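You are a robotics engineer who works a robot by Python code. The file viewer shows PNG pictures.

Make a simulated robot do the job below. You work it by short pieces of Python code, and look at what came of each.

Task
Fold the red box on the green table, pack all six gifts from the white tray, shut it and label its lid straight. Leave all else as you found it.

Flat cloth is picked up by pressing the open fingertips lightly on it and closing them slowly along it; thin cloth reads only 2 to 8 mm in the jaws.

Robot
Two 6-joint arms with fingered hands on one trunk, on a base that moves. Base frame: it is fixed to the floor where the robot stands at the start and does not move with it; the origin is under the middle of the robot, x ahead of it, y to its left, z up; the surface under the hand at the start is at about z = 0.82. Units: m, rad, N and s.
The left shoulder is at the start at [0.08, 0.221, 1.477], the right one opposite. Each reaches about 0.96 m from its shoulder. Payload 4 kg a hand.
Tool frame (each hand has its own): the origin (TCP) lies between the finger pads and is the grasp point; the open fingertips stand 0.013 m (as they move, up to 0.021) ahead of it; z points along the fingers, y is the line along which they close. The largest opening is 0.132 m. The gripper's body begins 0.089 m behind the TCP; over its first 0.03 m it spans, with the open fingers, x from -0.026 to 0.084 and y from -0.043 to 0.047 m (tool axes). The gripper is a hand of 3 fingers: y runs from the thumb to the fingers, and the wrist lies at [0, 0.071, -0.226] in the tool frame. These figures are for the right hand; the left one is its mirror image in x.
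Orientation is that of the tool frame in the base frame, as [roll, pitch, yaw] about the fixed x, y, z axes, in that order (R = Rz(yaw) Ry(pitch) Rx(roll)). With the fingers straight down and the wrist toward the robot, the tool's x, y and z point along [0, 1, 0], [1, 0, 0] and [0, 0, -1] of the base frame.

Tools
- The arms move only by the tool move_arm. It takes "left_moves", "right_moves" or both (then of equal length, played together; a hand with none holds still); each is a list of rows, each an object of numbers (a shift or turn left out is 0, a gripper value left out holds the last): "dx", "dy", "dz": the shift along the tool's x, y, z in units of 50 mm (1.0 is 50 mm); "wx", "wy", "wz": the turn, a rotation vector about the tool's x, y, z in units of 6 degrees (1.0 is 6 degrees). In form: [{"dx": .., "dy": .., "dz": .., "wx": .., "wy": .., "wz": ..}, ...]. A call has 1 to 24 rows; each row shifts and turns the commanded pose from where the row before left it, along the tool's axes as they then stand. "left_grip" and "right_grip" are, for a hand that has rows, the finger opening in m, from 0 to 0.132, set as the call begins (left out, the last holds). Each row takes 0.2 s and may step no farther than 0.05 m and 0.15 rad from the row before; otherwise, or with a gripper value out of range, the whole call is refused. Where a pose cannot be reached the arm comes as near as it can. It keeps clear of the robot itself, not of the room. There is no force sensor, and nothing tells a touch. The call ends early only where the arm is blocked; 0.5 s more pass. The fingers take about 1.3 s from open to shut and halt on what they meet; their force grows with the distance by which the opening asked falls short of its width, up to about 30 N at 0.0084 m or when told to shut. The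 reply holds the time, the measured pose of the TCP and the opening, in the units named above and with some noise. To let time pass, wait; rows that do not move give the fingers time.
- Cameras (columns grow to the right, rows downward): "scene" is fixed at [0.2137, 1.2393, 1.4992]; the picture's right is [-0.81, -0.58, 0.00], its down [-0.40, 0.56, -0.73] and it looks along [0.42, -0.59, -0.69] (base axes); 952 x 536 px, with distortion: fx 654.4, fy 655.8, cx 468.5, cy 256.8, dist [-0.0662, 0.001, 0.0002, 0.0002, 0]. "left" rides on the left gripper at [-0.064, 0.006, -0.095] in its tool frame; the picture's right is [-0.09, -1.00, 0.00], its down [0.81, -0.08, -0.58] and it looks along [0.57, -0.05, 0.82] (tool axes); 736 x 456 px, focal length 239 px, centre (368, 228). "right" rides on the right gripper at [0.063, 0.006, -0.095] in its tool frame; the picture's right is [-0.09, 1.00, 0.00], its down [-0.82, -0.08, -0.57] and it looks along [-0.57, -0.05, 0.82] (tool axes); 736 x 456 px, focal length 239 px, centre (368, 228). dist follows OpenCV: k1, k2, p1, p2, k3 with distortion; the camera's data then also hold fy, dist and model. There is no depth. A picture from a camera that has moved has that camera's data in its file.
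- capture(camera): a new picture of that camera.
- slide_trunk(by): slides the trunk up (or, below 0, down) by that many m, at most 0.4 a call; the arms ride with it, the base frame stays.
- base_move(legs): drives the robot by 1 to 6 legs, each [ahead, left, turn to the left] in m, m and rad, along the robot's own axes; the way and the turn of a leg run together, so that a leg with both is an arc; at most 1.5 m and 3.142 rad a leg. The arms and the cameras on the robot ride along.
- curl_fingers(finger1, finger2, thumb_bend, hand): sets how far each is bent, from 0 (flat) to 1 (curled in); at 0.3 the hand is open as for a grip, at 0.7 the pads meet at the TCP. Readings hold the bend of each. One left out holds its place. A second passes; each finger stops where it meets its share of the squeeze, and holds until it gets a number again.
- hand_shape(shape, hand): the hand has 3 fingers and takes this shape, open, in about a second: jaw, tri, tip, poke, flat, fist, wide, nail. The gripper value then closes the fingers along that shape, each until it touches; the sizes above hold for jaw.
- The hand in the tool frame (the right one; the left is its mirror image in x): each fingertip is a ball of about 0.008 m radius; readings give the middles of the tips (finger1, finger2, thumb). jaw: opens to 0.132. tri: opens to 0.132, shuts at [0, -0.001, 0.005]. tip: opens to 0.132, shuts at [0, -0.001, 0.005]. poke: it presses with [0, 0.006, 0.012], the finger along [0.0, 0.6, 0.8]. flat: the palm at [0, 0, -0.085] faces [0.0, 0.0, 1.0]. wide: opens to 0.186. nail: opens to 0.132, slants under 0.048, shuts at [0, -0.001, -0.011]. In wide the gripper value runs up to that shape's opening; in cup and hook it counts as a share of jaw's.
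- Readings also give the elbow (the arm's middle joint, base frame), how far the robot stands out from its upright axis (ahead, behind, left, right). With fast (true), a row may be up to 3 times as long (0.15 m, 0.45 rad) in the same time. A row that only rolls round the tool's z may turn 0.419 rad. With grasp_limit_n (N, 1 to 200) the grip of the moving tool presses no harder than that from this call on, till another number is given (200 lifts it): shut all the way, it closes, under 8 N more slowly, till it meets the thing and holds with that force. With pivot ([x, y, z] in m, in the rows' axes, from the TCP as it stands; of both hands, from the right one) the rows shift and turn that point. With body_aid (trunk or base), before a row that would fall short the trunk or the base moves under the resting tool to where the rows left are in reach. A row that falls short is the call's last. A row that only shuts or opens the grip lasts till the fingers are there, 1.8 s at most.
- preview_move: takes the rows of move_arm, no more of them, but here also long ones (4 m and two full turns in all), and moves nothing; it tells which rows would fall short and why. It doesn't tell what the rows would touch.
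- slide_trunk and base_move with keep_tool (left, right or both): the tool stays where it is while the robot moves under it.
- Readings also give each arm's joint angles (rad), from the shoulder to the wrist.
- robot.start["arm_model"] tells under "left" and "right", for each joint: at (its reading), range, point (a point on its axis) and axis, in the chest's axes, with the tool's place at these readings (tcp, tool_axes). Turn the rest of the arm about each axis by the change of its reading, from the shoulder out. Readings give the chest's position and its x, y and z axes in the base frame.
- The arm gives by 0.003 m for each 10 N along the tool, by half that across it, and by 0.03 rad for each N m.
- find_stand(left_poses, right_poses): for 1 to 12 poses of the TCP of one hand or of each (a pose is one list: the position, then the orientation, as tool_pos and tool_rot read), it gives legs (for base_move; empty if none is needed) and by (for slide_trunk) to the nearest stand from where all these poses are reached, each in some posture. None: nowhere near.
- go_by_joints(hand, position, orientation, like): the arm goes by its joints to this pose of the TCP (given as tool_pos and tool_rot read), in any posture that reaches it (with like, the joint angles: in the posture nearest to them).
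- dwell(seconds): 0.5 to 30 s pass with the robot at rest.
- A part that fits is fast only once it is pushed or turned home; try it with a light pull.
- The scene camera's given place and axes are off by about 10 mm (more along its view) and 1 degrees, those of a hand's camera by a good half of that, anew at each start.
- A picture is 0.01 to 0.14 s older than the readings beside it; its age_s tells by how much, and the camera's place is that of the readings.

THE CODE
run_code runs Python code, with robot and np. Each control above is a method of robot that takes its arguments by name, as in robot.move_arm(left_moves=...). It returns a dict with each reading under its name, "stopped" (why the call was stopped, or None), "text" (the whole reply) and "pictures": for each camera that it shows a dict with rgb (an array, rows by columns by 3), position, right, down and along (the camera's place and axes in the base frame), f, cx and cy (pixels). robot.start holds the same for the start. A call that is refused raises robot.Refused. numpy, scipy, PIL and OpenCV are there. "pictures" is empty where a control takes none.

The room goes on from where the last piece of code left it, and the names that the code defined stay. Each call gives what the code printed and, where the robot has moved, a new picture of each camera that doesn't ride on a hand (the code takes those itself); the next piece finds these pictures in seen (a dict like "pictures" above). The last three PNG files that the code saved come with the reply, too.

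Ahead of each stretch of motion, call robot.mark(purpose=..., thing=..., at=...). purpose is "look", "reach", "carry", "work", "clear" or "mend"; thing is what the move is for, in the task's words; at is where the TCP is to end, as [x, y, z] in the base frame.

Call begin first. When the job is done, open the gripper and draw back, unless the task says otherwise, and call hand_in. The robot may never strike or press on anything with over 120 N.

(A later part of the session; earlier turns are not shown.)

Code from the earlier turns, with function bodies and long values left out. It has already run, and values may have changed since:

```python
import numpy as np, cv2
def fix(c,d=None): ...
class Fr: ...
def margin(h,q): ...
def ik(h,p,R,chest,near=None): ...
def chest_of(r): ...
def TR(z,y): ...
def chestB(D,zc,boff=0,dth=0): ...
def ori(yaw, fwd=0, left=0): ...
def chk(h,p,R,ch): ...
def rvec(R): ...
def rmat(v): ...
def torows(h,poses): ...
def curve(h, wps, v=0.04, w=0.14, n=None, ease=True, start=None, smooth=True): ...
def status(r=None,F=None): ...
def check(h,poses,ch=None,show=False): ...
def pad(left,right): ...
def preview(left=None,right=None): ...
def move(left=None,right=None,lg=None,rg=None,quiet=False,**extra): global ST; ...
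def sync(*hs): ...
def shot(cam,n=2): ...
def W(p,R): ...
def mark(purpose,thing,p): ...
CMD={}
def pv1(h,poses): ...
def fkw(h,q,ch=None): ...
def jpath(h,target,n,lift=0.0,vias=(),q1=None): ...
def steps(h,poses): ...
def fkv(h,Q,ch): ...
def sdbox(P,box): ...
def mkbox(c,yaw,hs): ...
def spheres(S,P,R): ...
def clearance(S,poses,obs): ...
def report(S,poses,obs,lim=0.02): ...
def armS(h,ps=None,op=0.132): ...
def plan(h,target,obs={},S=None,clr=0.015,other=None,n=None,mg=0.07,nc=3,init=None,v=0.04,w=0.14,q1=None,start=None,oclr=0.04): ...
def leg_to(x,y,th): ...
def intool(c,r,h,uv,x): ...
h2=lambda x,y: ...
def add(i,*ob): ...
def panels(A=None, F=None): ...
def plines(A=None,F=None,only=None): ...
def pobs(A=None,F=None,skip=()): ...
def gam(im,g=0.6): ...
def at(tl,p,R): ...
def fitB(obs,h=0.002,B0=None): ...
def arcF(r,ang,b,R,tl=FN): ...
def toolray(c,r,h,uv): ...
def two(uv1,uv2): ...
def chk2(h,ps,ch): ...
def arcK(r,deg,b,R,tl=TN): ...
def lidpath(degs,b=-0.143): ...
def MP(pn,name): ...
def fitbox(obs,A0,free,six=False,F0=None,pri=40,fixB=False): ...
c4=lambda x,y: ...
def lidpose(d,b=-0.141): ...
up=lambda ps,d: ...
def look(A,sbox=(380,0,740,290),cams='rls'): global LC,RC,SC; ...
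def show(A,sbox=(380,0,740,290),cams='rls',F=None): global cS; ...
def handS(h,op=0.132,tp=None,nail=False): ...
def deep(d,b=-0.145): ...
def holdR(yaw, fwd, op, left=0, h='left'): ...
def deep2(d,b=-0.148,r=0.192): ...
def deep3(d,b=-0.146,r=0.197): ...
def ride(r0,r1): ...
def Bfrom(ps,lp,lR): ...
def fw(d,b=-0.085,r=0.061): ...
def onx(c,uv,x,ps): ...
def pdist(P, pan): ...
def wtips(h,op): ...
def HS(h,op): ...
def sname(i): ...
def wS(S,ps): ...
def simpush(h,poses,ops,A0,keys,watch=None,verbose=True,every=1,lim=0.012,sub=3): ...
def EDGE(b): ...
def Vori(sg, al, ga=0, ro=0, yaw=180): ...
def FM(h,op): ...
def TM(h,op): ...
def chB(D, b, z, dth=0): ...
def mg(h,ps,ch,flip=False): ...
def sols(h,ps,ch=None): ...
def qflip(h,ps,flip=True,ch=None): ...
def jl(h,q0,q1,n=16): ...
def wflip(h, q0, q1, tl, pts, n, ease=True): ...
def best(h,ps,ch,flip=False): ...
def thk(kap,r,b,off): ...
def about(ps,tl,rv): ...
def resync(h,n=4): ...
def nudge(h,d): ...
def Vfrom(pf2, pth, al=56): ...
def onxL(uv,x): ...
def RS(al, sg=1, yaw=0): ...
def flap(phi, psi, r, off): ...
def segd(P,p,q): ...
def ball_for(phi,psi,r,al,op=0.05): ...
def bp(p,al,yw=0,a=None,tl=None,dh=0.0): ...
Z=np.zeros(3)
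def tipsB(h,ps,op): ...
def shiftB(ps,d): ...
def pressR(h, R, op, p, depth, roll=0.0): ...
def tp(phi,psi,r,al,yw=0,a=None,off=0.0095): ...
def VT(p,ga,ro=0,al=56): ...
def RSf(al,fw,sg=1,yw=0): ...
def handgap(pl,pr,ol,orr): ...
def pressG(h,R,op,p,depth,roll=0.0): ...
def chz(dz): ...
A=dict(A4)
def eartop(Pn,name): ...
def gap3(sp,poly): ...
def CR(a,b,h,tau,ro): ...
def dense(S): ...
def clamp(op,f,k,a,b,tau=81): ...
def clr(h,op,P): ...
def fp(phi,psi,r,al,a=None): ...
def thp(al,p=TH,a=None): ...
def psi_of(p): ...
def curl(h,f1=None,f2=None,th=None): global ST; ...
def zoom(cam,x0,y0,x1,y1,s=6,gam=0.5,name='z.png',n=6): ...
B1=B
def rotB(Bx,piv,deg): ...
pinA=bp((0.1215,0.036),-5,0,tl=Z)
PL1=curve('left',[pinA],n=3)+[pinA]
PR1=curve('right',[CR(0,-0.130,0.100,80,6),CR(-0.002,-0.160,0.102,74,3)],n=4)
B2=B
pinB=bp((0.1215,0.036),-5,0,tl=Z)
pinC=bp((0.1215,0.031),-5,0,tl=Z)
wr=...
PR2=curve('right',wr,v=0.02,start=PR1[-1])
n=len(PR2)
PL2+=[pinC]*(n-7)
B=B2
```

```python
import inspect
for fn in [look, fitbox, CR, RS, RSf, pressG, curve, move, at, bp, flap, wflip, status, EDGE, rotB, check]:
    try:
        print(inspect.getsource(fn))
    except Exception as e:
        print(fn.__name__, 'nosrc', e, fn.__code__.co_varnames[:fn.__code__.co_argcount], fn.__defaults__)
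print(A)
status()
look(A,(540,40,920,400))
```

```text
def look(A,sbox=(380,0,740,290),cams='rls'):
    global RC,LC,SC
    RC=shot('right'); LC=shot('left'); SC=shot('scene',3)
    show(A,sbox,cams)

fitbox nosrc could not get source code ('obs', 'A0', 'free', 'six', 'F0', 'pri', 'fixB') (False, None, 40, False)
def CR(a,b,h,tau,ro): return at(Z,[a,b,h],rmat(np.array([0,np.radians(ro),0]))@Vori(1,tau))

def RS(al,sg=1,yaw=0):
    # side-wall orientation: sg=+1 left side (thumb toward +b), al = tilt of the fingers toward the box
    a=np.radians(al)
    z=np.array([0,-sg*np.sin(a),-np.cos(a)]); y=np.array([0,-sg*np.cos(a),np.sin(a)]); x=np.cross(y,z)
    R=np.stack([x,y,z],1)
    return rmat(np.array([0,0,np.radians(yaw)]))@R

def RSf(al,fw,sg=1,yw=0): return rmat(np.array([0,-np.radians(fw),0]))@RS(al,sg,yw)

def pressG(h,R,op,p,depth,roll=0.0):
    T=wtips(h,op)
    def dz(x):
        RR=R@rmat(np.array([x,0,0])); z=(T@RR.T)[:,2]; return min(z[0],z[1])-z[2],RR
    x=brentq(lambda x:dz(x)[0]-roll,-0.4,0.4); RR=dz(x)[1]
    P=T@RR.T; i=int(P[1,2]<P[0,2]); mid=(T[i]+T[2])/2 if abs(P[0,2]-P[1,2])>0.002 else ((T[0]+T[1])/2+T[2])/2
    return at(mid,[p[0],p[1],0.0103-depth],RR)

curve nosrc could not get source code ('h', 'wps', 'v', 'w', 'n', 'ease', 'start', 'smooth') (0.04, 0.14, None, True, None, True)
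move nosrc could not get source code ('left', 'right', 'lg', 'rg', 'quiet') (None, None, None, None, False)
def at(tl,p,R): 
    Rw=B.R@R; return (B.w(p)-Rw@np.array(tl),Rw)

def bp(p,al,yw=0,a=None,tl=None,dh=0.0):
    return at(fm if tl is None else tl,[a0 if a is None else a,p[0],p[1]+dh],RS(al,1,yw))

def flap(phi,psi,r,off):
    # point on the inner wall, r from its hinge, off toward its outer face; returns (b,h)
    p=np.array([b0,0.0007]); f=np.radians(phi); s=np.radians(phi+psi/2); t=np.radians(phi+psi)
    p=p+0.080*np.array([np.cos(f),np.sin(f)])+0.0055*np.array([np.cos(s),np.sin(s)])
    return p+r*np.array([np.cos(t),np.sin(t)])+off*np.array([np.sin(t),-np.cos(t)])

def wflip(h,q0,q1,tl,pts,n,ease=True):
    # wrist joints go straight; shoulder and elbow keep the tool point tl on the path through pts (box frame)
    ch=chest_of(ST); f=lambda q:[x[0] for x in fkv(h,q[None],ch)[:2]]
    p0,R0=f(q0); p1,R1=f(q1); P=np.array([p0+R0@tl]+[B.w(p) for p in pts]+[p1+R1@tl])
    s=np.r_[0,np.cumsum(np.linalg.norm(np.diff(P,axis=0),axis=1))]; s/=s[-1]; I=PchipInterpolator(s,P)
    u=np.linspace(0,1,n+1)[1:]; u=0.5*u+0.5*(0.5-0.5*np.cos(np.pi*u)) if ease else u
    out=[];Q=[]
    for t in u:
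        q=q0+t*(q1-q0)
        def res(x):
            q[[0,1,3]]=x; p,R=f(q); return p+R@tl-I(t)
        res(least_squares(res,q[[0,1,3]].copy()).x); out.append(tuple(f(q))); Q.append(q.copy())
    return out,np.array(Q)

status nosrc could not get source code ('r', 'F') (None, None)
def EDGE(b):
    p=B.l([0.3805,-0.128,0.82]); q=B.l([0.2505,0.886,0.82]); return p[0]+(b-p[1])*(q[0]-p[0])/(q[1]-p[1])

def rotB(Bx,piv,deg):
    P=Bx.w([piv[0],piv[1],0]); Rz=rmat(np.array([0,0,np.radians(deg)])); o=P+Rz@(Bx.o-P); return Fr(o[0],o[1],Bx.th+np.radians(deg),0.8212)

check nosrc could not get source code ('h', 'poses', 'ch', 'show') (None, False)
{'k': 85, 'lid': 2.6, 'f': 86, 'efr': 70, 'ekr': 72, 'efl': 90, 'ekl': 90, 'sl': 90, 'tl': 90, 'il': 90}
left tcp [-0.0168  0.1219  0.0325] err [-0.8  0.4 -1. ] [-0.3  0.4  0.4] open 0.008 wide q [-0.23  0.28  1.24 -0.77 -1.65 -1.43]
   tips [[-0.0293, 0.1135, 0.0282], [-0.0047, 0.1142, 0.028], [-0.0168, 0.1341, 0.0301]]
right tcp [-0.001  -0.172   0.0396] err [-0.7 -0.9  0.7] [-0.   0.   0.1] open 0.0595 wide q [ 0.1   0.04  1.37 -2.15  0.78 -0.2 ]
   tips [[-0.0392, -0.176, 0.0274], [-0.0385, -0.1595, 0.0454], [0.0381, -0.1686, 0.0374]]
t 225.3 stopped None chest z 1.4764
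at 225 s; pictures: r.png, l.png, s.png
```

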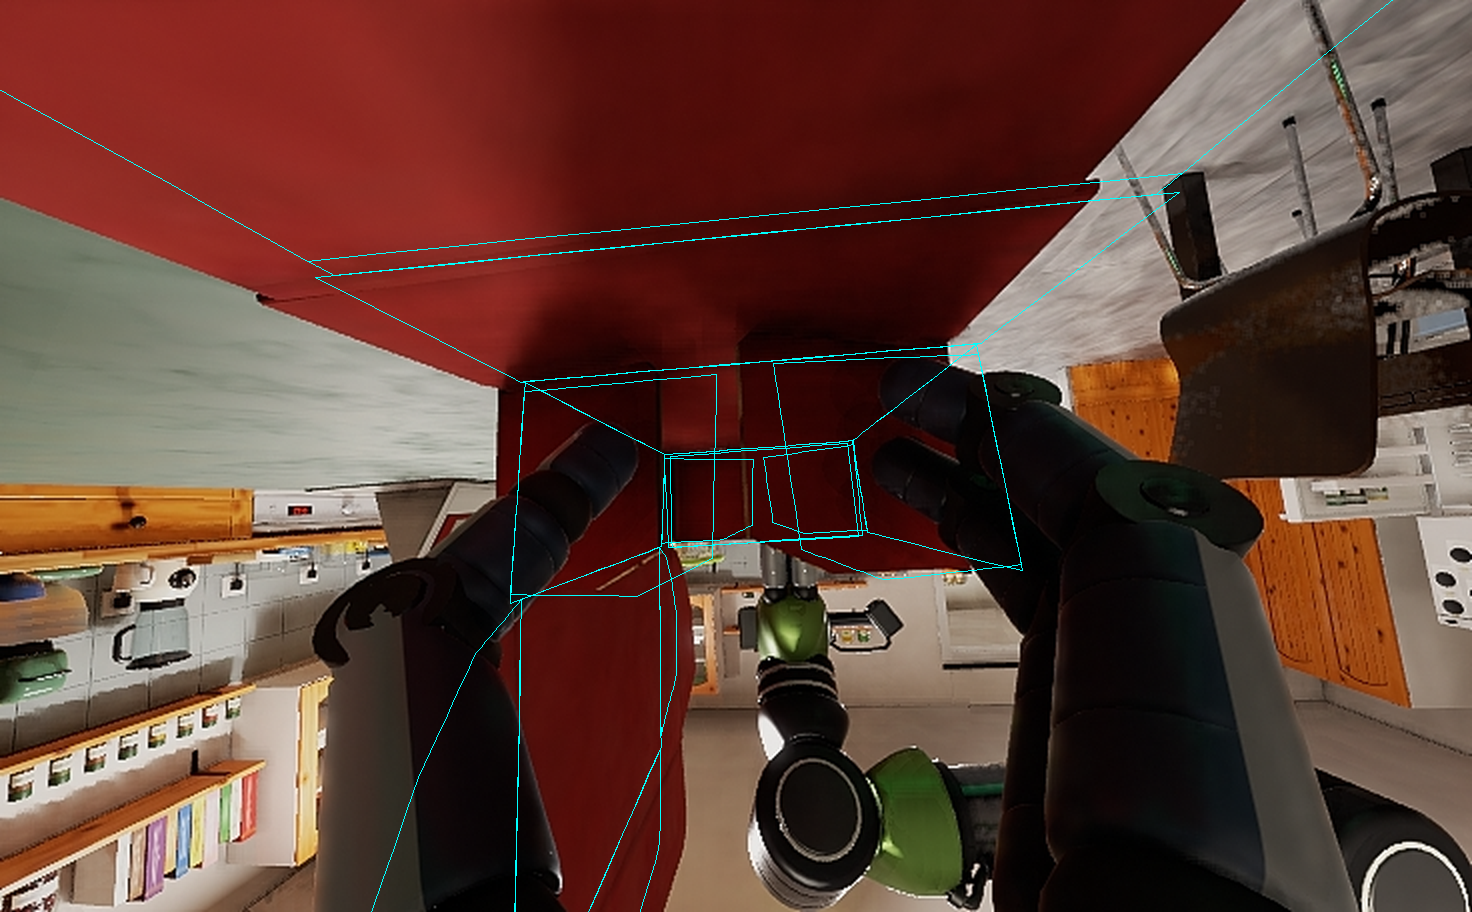

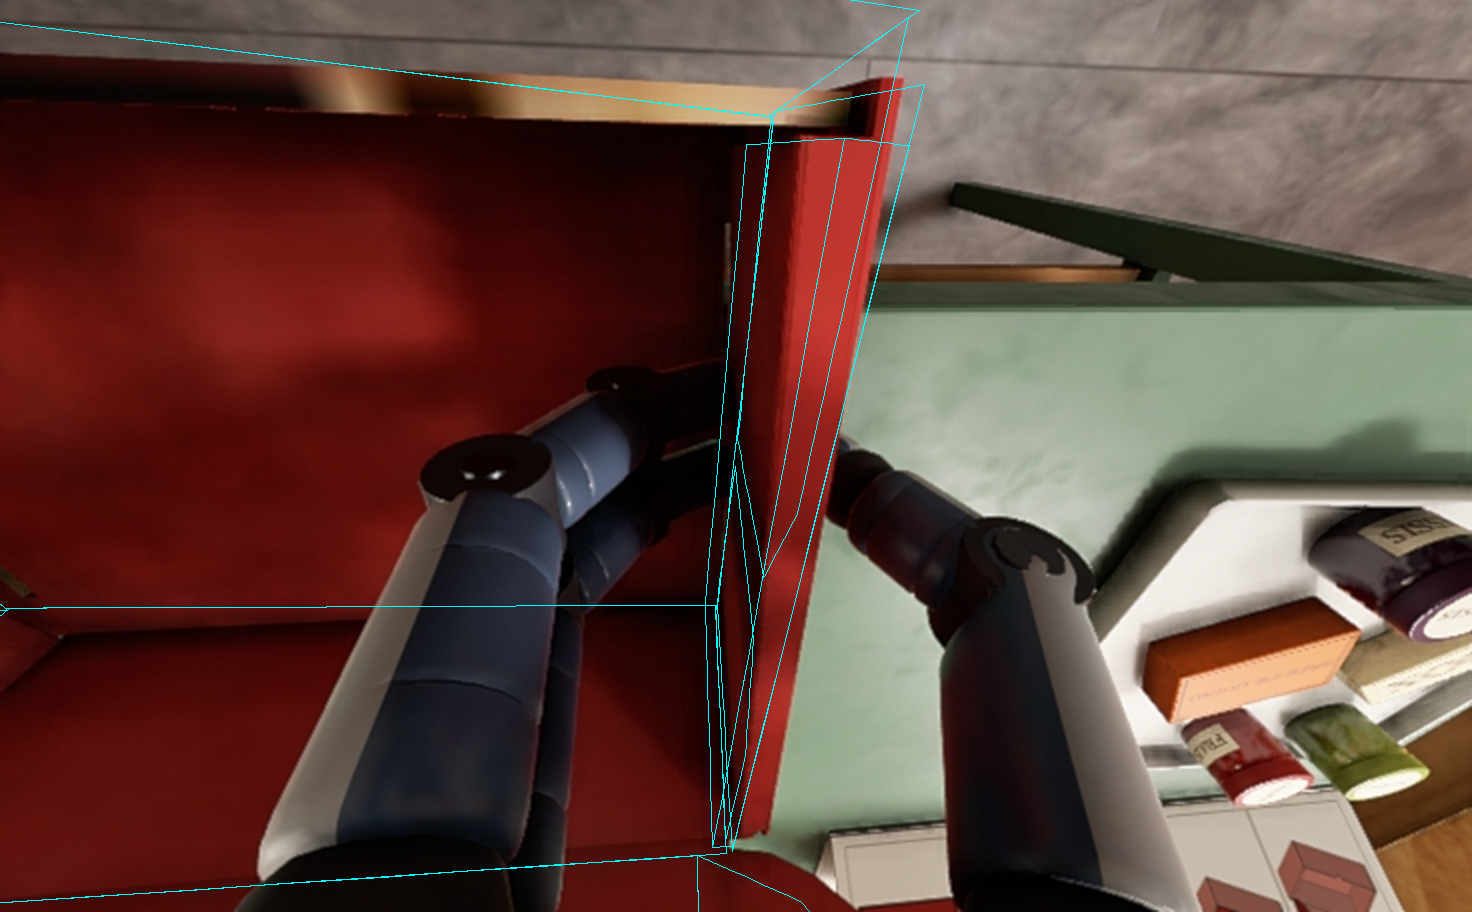

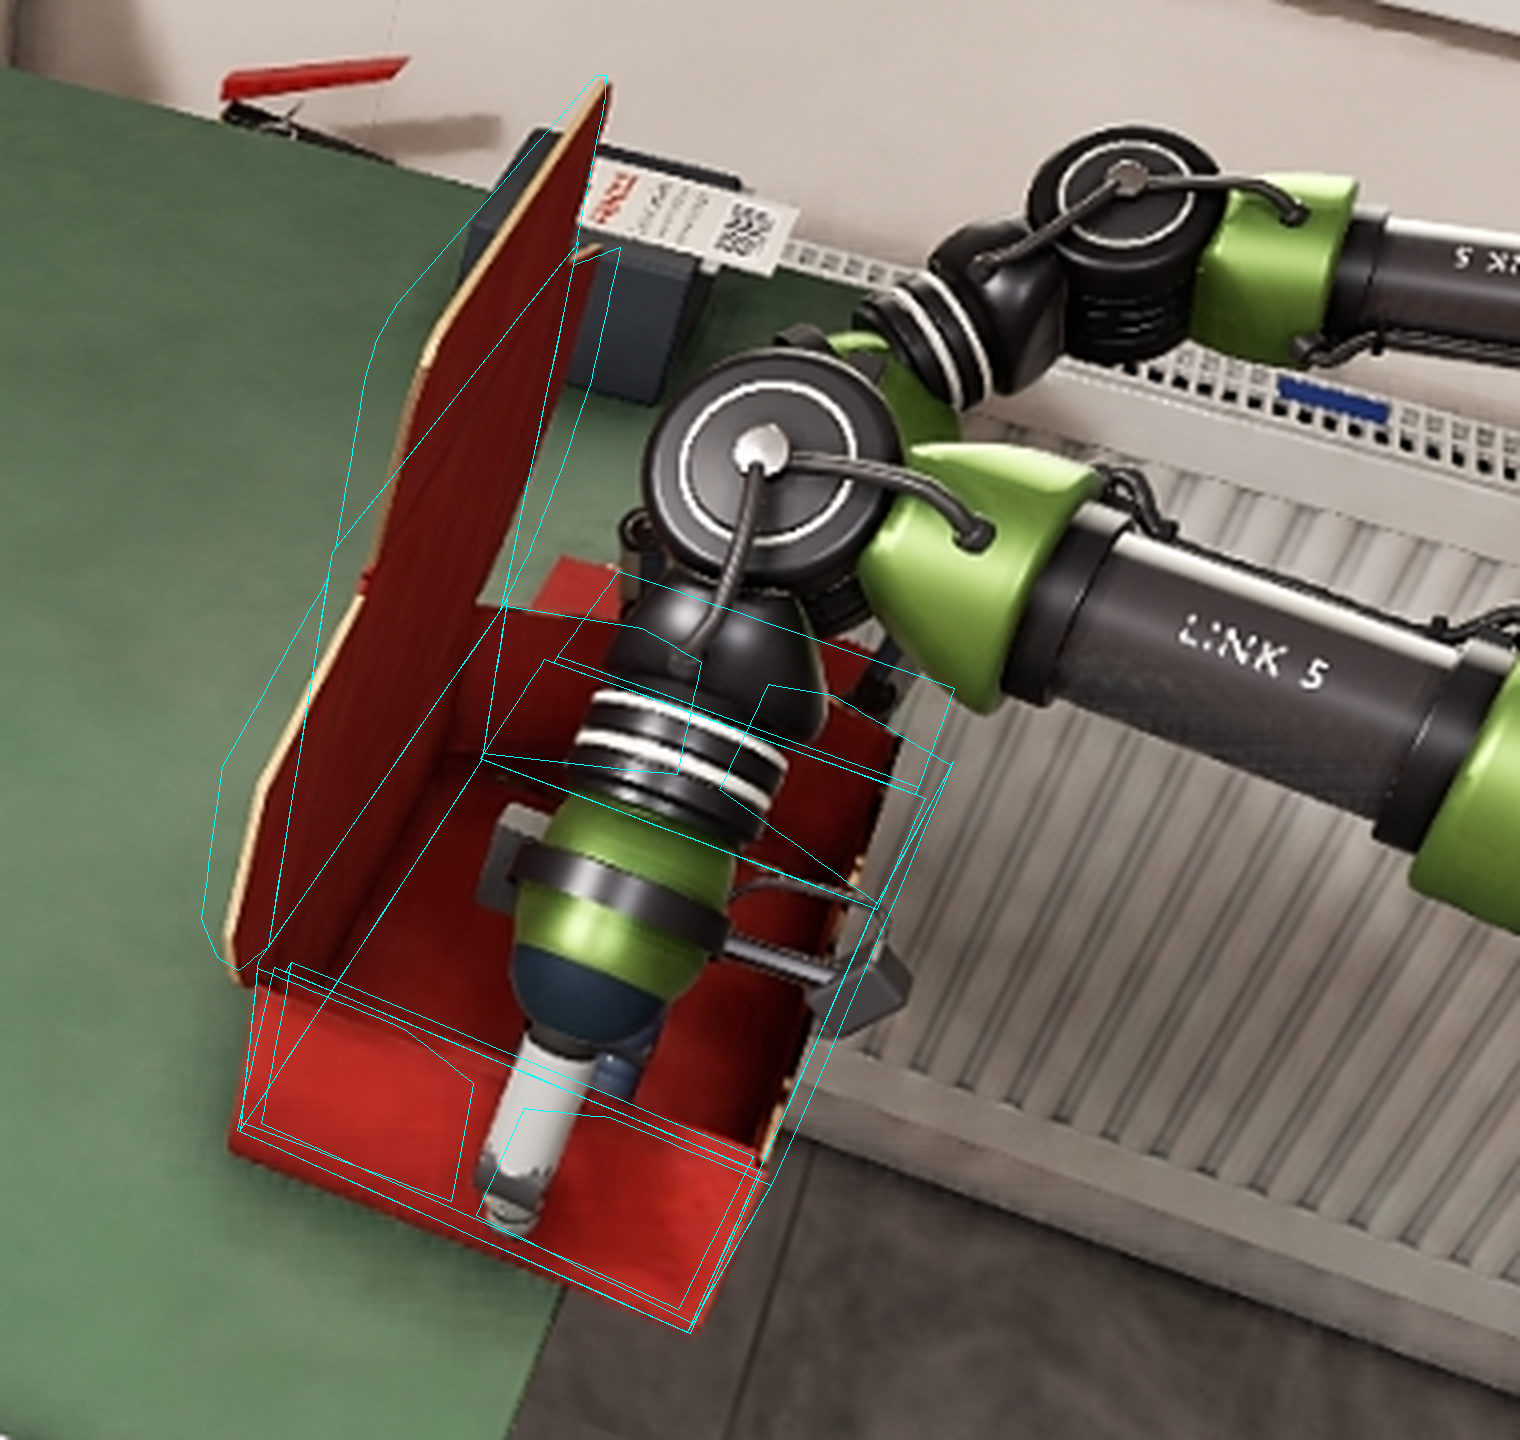

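```python
P=panels(A,B)
print(type(P)); 
for k in ['sr','tr','ir','sl','back','front','lid','tuck','dr','ekr','efr']:
    v=P[k]
    try:
        print(k, np.round([B.l(x) for x in (v if isinstance(v,np.ndarray) else v[0])],4).tolist())
    except Exception as e:
        print(k,type(v),v)
```

```text
<class 'dict'>
sr [[-0.082, -0.1225, 0.0015], [-0.082, -0.2025, 0.0015], [0.082, -0.2025, 0.0015], [0.082, -0.1225, 0.0015]]
tr [[-0.078, -0.2025, 0.0015], [-0.078, -0.208, 0.0015], [0.078, -0.208, 0.0015], [0.078, -0.2025, 0.0015]]
ir [[-0.078, -0.208, 0.0015], [-0.0755, -0.2855, 0.0015], [0.0755, -0.2855, 0.0015], [0.078, -0.208, 0.0015]]
sl [[0.082, 0.1225, 0.0015], [0.082, 0.1225, 0.0815], [-0.082, 0.1225, 0.0815], [-0.082, 0.1225, 0.0015]]
back [[0.081, -0.1215, 0.0015], [0.0879, -0.1215, 0.0802], [0.0879, 0.1215, 0.0802], [0.081, 0.1215, 0.0015]]
front [[-0.081, 0.1215, 0.0015], [-0.0864, 0.1215, 0.0793], [-0.0864, -0.1215, 0.0793], [-0.081, -0.1215, 0.0015]]
lid [[0.0879, -0.1135, 0.0802], [0.0945, -0.1135, 0.2381], [0.0945, 0.1135, 0.2381], [0.0879, 0.1135, 0.0802]]
tuck [[0.0945, -0.111, 0.2381], [0.0968, -0.109, 0.293], [0.0973, -0.104, 0.304], [0.0975, -0.09, 0.309], [0.0975, 0.09, 0.309], [0.0973, 0.104, 0.304], [0.0968, 0.109, 0.293], [0.0945, 0.111, 0.2381]]
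dr [[0.0879, -0.1135, 0.0802], [0.0883, -0.1405, 0.0912], [0.0894, -0.1635, 0.1152], [0.0907, -0.1835, 0.1471], [0.0931, -0.1835, 0.2051], [0.0941, -0.1135, 0.2291]]
ekr [[0.0813, -0.1215, 0.005], [0.0084, -0.1453, 0.0114], [0.0132, -0.1453, 0.0667], [0.038, -0.1376, 0.0775], [0.0876, -0.1215, 0.0772]]
efr [[-0.0812, -0.1215, 0.005], [-0.0091, -0.1478, 0.01], [-0.0129, -0.1478, 0.0654], [-0.0373, -0.1393, 0.0767], [-0.0863, -0.1215, 0.0773]]
at 225 s; pictures: none, as the robot has not moved
```

```python
obs=[(RC,h2(258,296),('sr',0.080,0.082)),(RC,h2(1100,182),('sr',0.080,-0.082)),
     (RC,h2(498,388),('sr',0.0,0.082)),(RC,h2(948,342),('sr',0.0,-0.082)),
     (SC,cS(230,1150),('sl',0,-0.082)),(SC,cS(700,1328),('sl',0,0.082)),(SC,cS(243,985),('sl',0.08,-0.082)),
     (SC,cS(562,556),('ir',0.0775,0.0755)),(SC,cS(478,605),('back',0.079,-0.1215))]
for sgn in (1,-1):
    ob=[(c,uv,(p[0],p[1],p[2]*(sgn if p[0] in('sr','ir') else 1))) for c,uv,p in obs]
    try:
        F,Af=fitbox(ob,dict(A,k=89,f=89),['k','sr'],six=False,pri=400)
        print(sgn,F.o,np.degrees(F.th),Af)
    except Exception as e: print(sgn,e)
```

```text
Fr(0.3380,0.4936,6.47 deg) h,roll,pitch -0.0 [ 0. -0.] {'k': 85.8, 'lid': 2.6, 'f': 89.0, 'efr': 70.0, 'ekr': 72.0, 'efl': 90.0, 'ekl': 90.0, 'sl': 90.0, 'tl': 90.0, 'il': 90.0, 'sr': -0.7}
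  res [0.6 1.1 1.8 1.2 3.6 1.5 8.7 2.2 2. ]
1 [0.338  0.4936 0.8212] 6.473960540774109 {'k': np.float64(85.82759756813354), 'lid': 2.6, 'f': 89, 'efr': 70, 'ekr': 72, 'efl': 90, 'ekl': 90, 'sl': 90, 'tl': 90, 'il': 90, 'sr': np.float64(-0.6632306126288802)}
Fr(0.3950,0.5203,36.61 deg) h,roll,pitch 0.0 [0. 0.] {'k': 135.1, 'lid': 2.6, 'f': 89.0, 'efr': 70.0, 'ekr': 72.0, 'efl': 90.0, 'ekl': 90.0, 'sl': 90.0, 'tl': 90.0, 'il': 90.0, 'sr': -3.6}
  res [  0.7 473.9  36.2 279.4  22.2  23.2  23.3  35.5  48.7]
-1 [0.395  0.5203 0.8212] 36.6110577638182 {'k': np.float64(135.0818524990273), 'lid': 2.6, 'f': 89, 'efr': 70, 'ekr': 72, 'efl': 90, 'ekl': 90, 'sl': 90, 'tl': 90, 'il': 90, 'sr': np.float64(-3.557781124489437)}
at 225 s; pictures: none, as the robot has not moved
```

```python
ob=[o for i,o in enumerate(obs) if i!=6]
F,Af=fitbox(ob,dict(A,k=89,f=89),['k','sr'],six=False,pri=400)
B2=B; B=Fr(F.o[0],F.o[1],F.th,0.8212); A=dict(A,k=87,f=89)
print([round(EDGE(b),4) for b in (-0.41,-0.29,-0.2,-0.12,0,0.12)])
status()
show(A,(540,40,920,400),'rls')
```

```text
Fr(0.3378,0.4935,6.56 deg) h,roll,pitch -0.0 [ 0. -0.] {'k': 85.8, 'lid': 2.6, 'f': 89.0, 'efr': 70.0, 'ekr': 72.0, 'efl': 90.0, 'ekl': 90.0, 'sl': 90.0, 'tl': 90.0, 'il': 90.0, 'sr': -0.6}
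  res [0.3 0.7 1.8 1.2 3.7 1.6 2.  2. ]
[np.float64(-0.0314), np.float64(-0.0329), np.float64(-0.0341), np.float64(-0.0351), np.float64(-0.0367), np.float64(-0.0383)]
left tcp [-0.0142  0.1237  0.0325] err [-0.7  0.5 -1. ] [-0.2  0.4  0.4] open 0.008 wide q [-0.23  0.28  1.24 -0.77 -1.65 -1.43]
   tips [[-0.0272, 0.116, 0.0282], [-0.0027, 0.1152, 0.028], [-0.0134, 0.1358, 0.0301]]
right tcp [-0.0163 -0.1707  0.0396] err [-0.7 -0.9  0.7] [-0.   0.   0.1] open 0.0595 wide q [ 0.1   0.04  1.37 -2.15  0.78 -0.2 ]
   tips [[-0.0547, -0.1724, 0.0274], [-0.053, -0.156, 0.0454], [0.0229, -0.1697, 0.0374]]
t 225.3 stopped None chest z 1.4764
at 225 s; pictures: r.png, l.png, s.png
```

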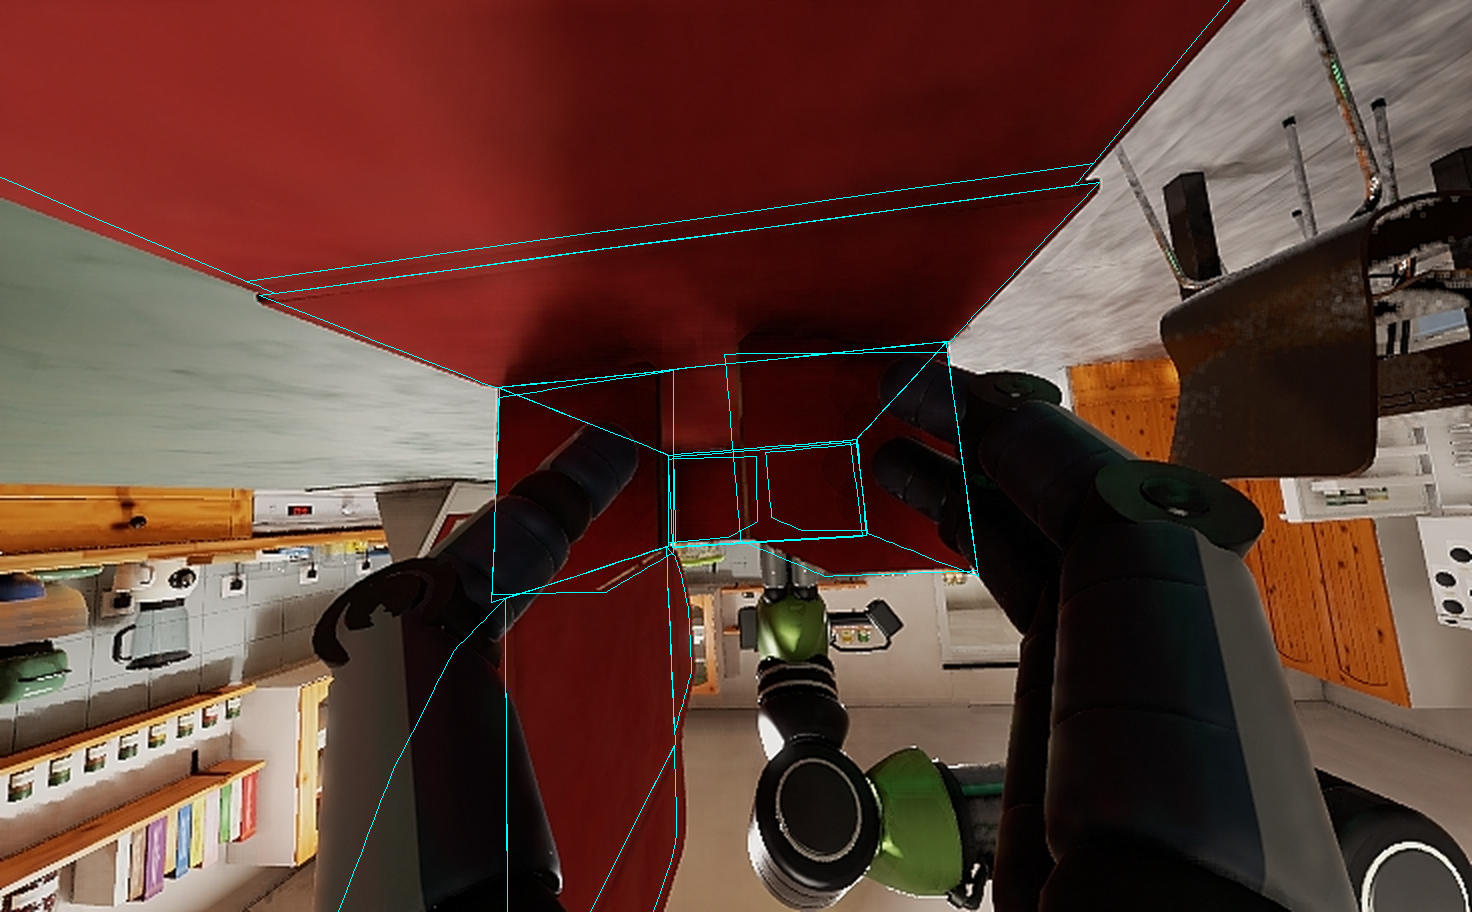

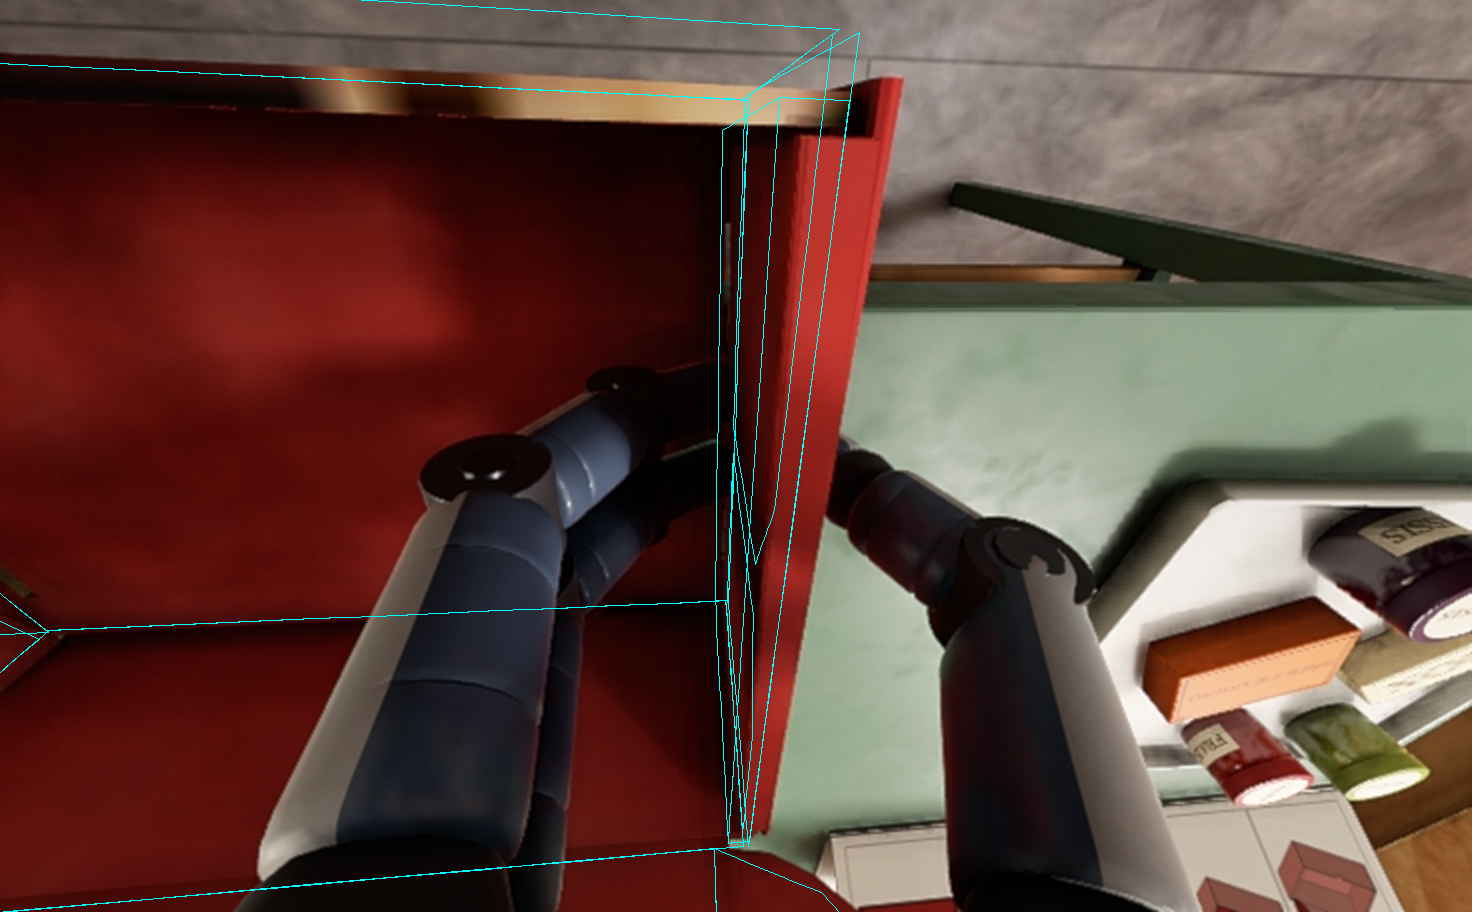

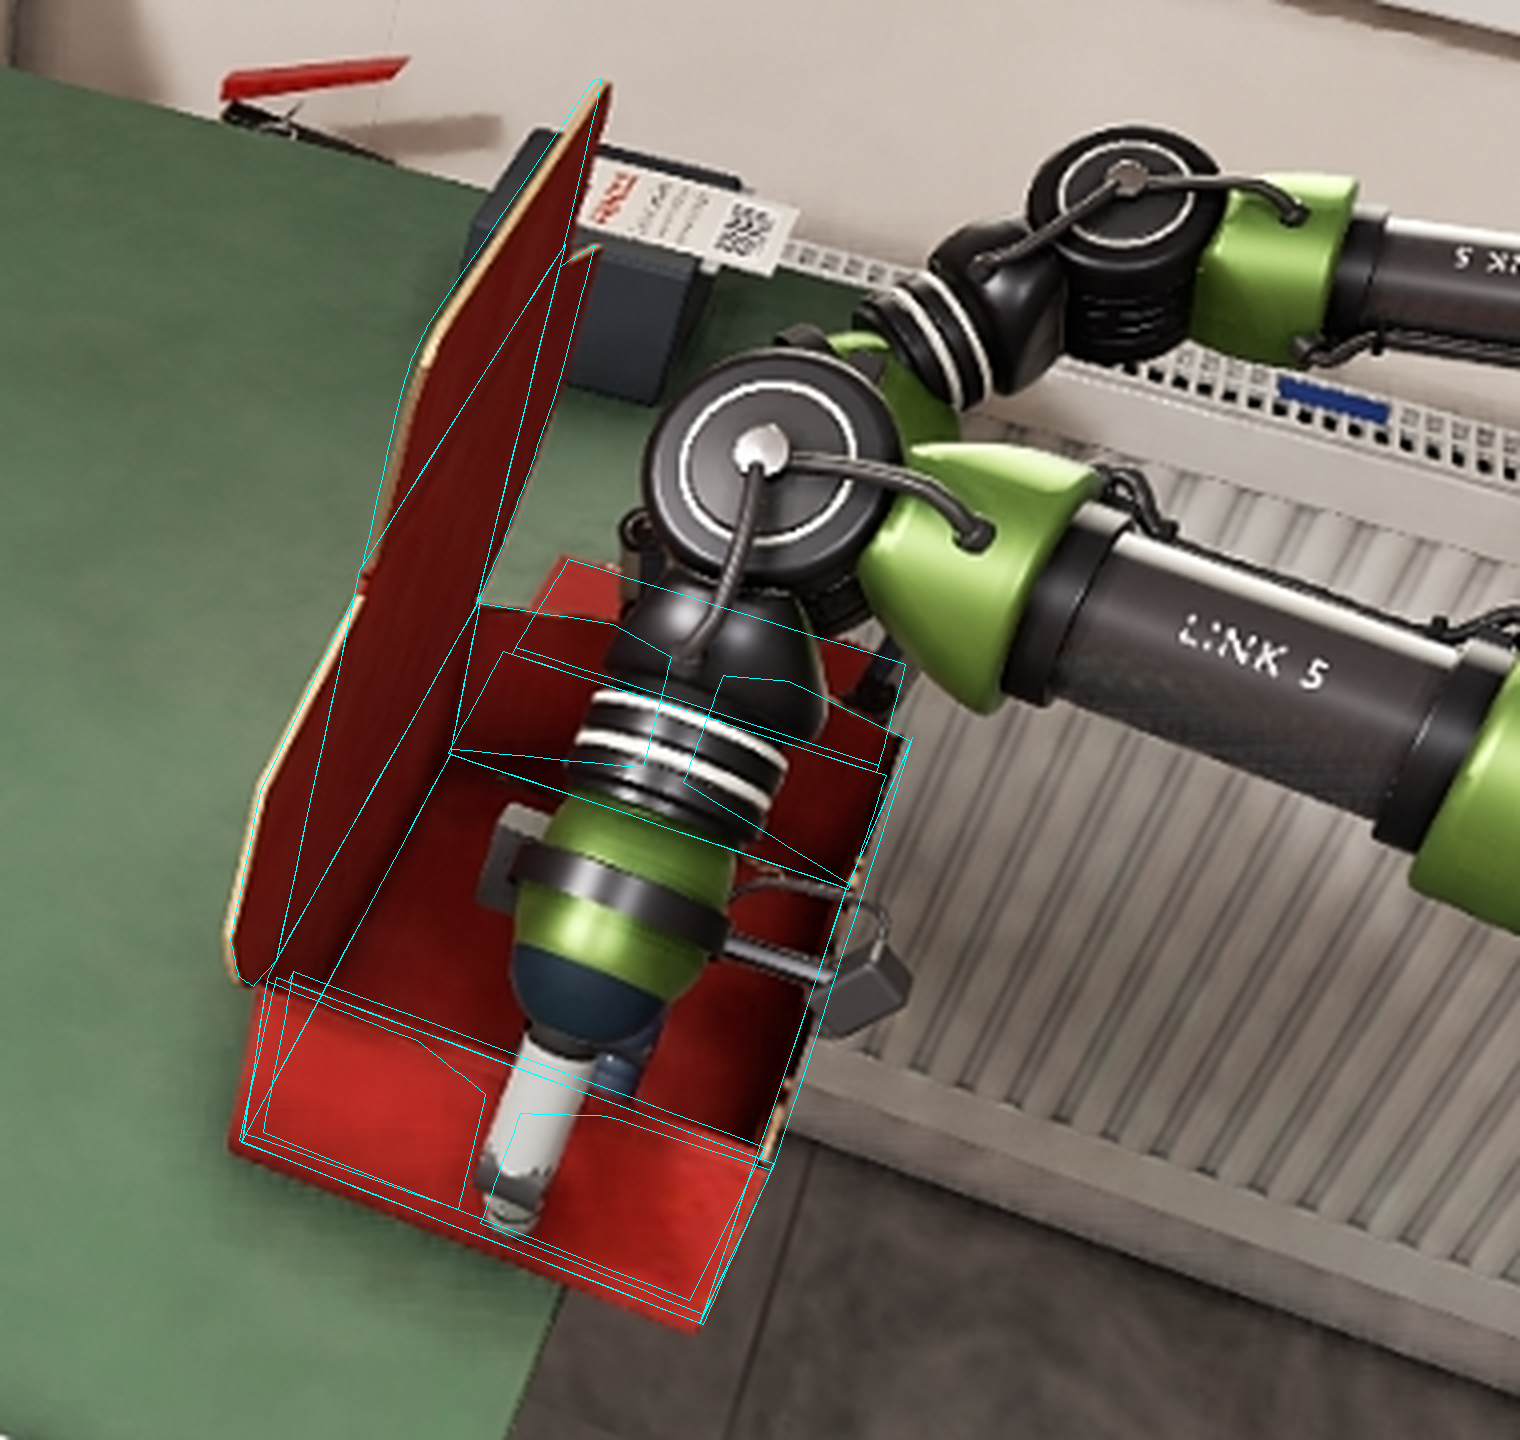

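```python
print(CMD['left'][0],B.l(CMD['left'][0]), CMD['right'][0],B.l(CMD['right'][0]))
def yawpose(P,deg):
    return (P[0].copy(), rmat(np.array([0,0,np.radians(deg)]))@P[1])
PLy=[yawpose(CMD['left'],d) for d in (-1.2,-2.6,-3.6)]
print(check('left',PLy))
mark('carry','red box',PLy[-1][0])
r=move(left=PLy)
B1=B; B=rotB(B,(-0.014,0.1237),-3.5)
status(); look(A,(540,40,920,400),'rs')
```

```text
[0.3104 0.6143 0.8547] [-0.0134  0.1232  0.0335] [0.3417 0.3229 0.8601] [-0.0156 -0.1699  0.0389]
left 3 rows; margins [0.38 0.39 0.4 ] max dq 0.02 end q [-0.23  0.27  1.27 -0.78 -1.61 -1.49]
0.3753038198430523
left tcp [-0.0143  0.1236  0.0325] err [-0.8  0.4 -1. ] [-0.4  0.2  0.9] open 0.008 wide q [-0.23  0.26  1.26 -0.78 -1.61 -1.47]
   tips [[-0.0277, 0.1166, 0.0281], [-0.0027, 0.1158, 0.028], [-0.0129, 0.1356, 0.0301]]
right tcp [-0.0164 -0.1707  0.0397] err [-0.8 -0.8  0.8] [-0.   0.   0.2] open 0.0595 wide q [ 0.1   0.04  1.37 -2.15  0.78 -0.2 ]
   tips [[-0.0548, -0.1724, 0.0275], [-0.0532, -0.156, 0.0455], [0.0228, -0.1696, 0.0375]]
t 226.0 stopped None chest z 1.4764
left tcp [-0.0143  0.1236  0.0325] err [-0.9  0.3 -1. ] [-0.4  0.1  0.9] open 0.008 wide q [-0.23  0.26  1.26 -0.78 -1.61 -1.47]
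   tips [[-0.0273, 0.1158, 0.0281], [-0.0022, 0.1165, 0.028], [-0.0136, 0.1357, 0.0301]]
right tcp [ 0.0015 -0.1703  0.0397] err [-0.8 -0.9  0.8] [-0.   0.   0.2] open 0.0595 wide q [ 0.1   0.04  1.37 -2.15  0.78 -0.2 ]
   tips [[-0.0367, -0.1744, 0.0275], [-0.036, -0.1579, 0.0455], [0.0406, -0.1668, 0.0375]]
t 226.0 stopped None chest z 1.4764
at 226 s; pictures: scene, r.png, s.png
```

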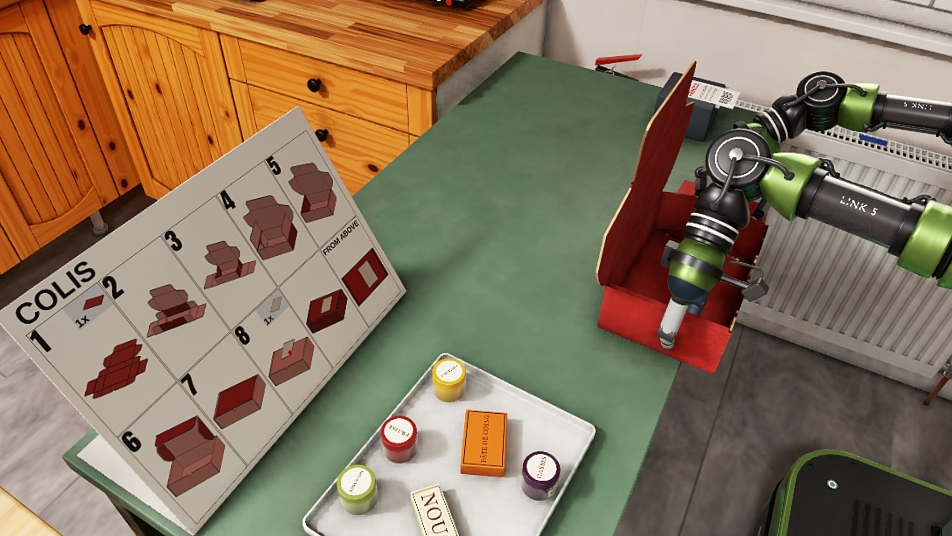

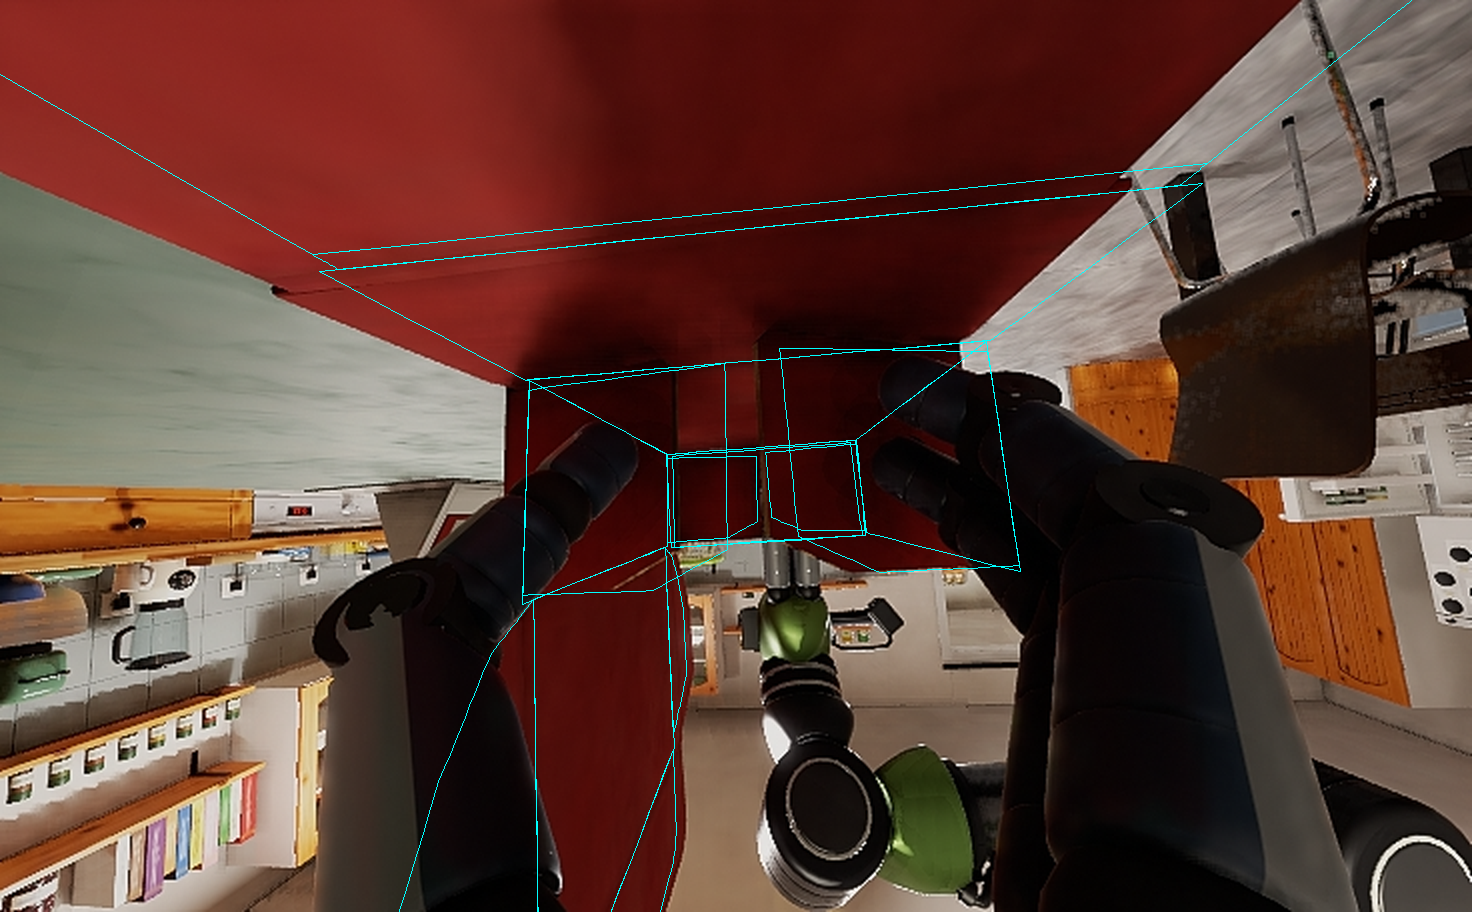

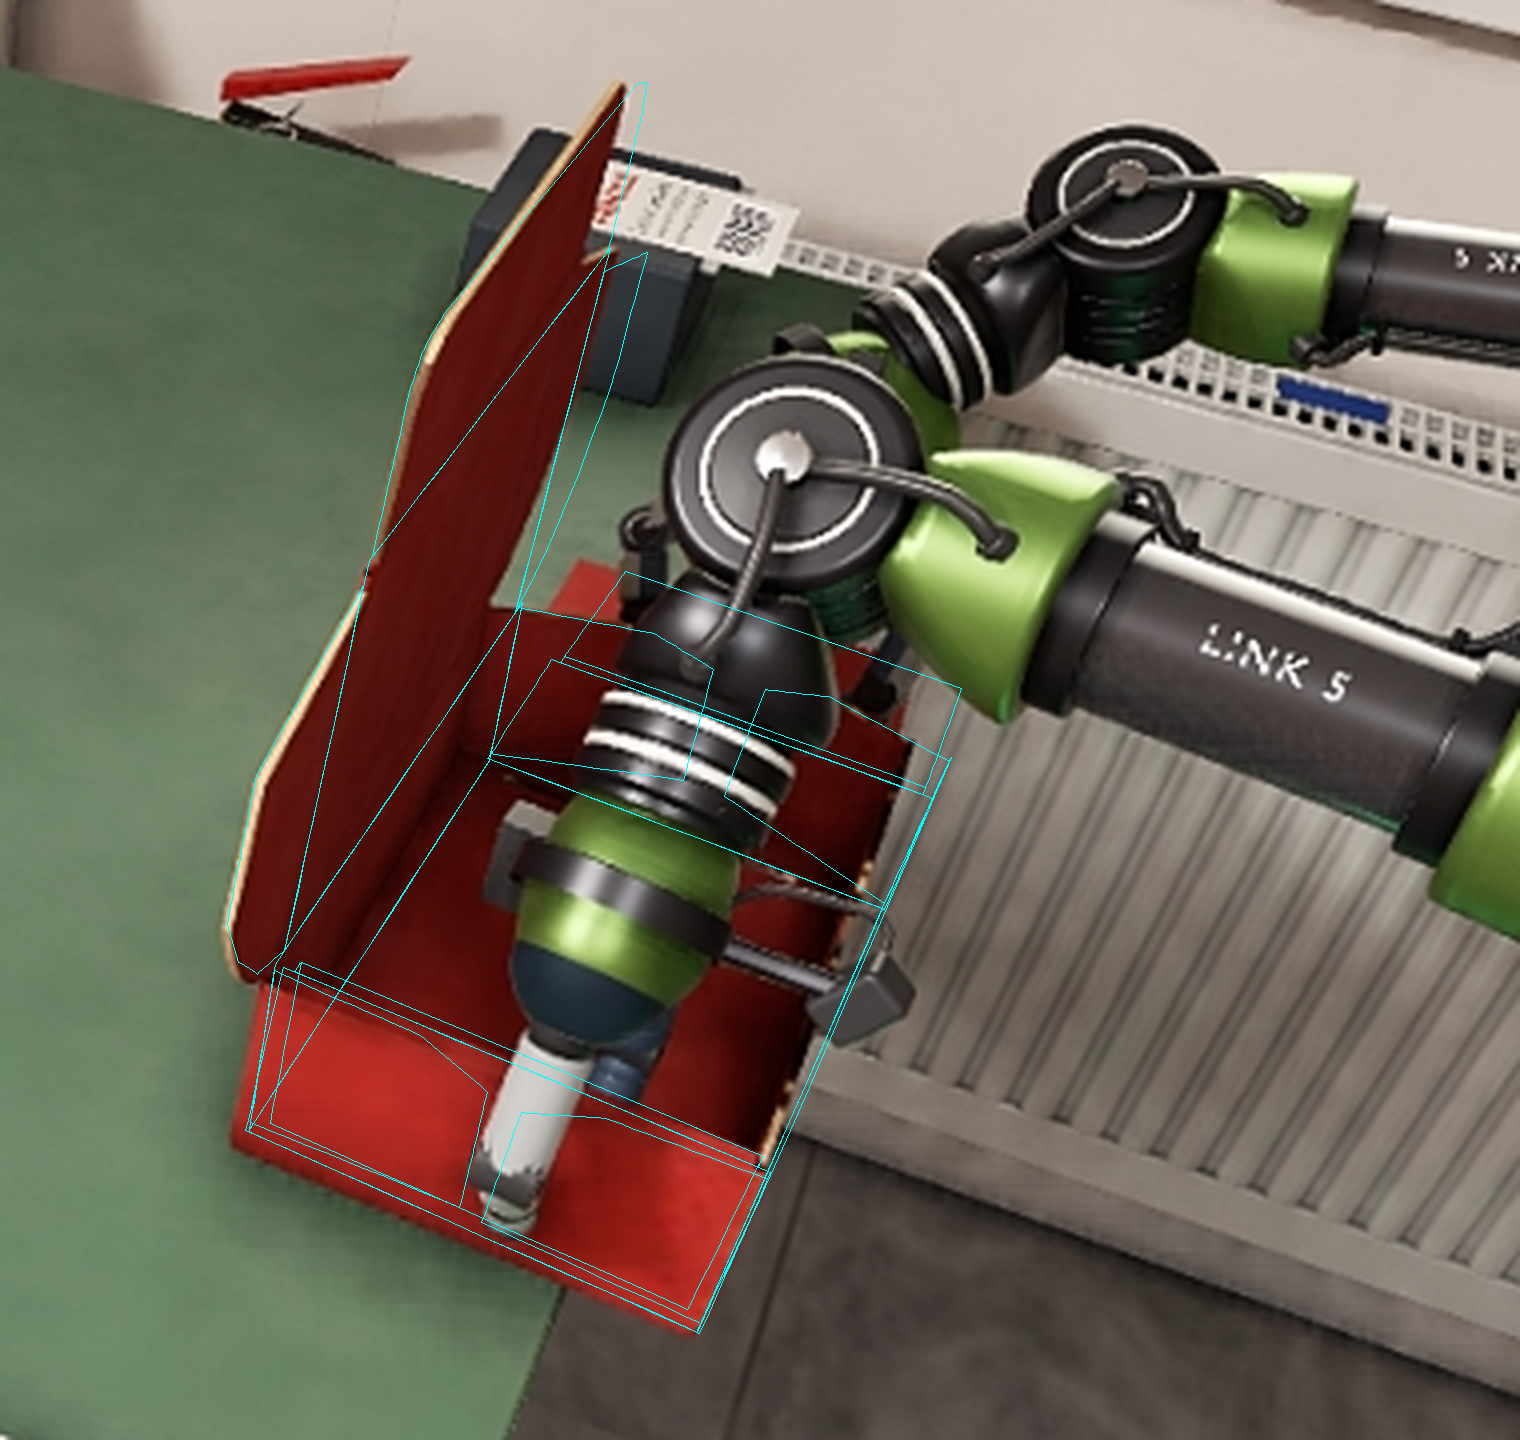

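```python
PR=curve('right',[CR(0.007,-0.15,0.036,48,0),CR(0.007,-0.11,0.035,47,0),CR(0.002,-0.071,0.035,46,0)],v=0.018,w=0.1)
n=len(PR)
l0=CMD['left']
PL=[(l0[0]+B.R@np.array([0,-0.003*(i+1)/n,-0.004*min(1,(i+1)/2)]),l0[1]) for i in range(n)]
check('right',PR); check('left',PL)
print(handgap(PL[-1],PR[-1],0.008,0.06))
print(np.round([B.l(p[0]) for p in PR],4))
mark('work','right ears of the red box',PR[-1][0])
r=move(left=PL,right=PR)
look(None,(540,40,920,400),'rls')
```

```text
right 7 rows; margins [0.68 0.64 0.61 0.57 0.52 0.47 0.45] max dq 0.06 end q [-0.18  0.07  1.34 -2.42  0.58  0.13]
left 7 rows; margins [0.4  0.41 0.41 0.41 0.41 0.41 0.41] max dq 0.01 end q [-0.24  0.27  1.25 -0.78 -1.6  -1.48]
0.12462588428547722
[[ 0.0048 -0.1616  0.0374]
 [ 0.0072 -0.1454  0.0358]
 [ 0.0074 -0.1288  0.0352]
 [ 0.0071 -0.1122  0.035 ]
 [ 0.0059 -0.0956  0.035 ]
 [ 0.0035 -0.0792  0.035 ]
 [ 0.002  -0.071   0.035 ]]
left tcp [-0.013   0.1222  0.031 ] err [0.4 2.  1.5] [-0.2  0.2  0.5] open 0.0084 wide q [-0.24  0.27  1.26 -0.78 -1.61 -1.47]
   tips [[-0.0261, 0.1145, 0.0266], [-0.001, 0.1151, 0.0265], [-0.0123, 0.1343, 0.0286]]
right tcp [ 0.0025 -0.0718  0.0364] err [ 0.5 -0.8  1.4] [ 0.2 -0.1  0.1] open 0.06 wide q [-0.18  0.07  1.34 -2.4   0.58  0.11]
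   tips [[-0.0357, -0.0765, 0.0244], [-0.0361, -0.0592, 0.0412], [0.0416, -0.0685, 0.0341]]
t 228.0 stopped None chest z 1.4764
at 228 s; pictures: scene, r.png, l.png, s.png
```

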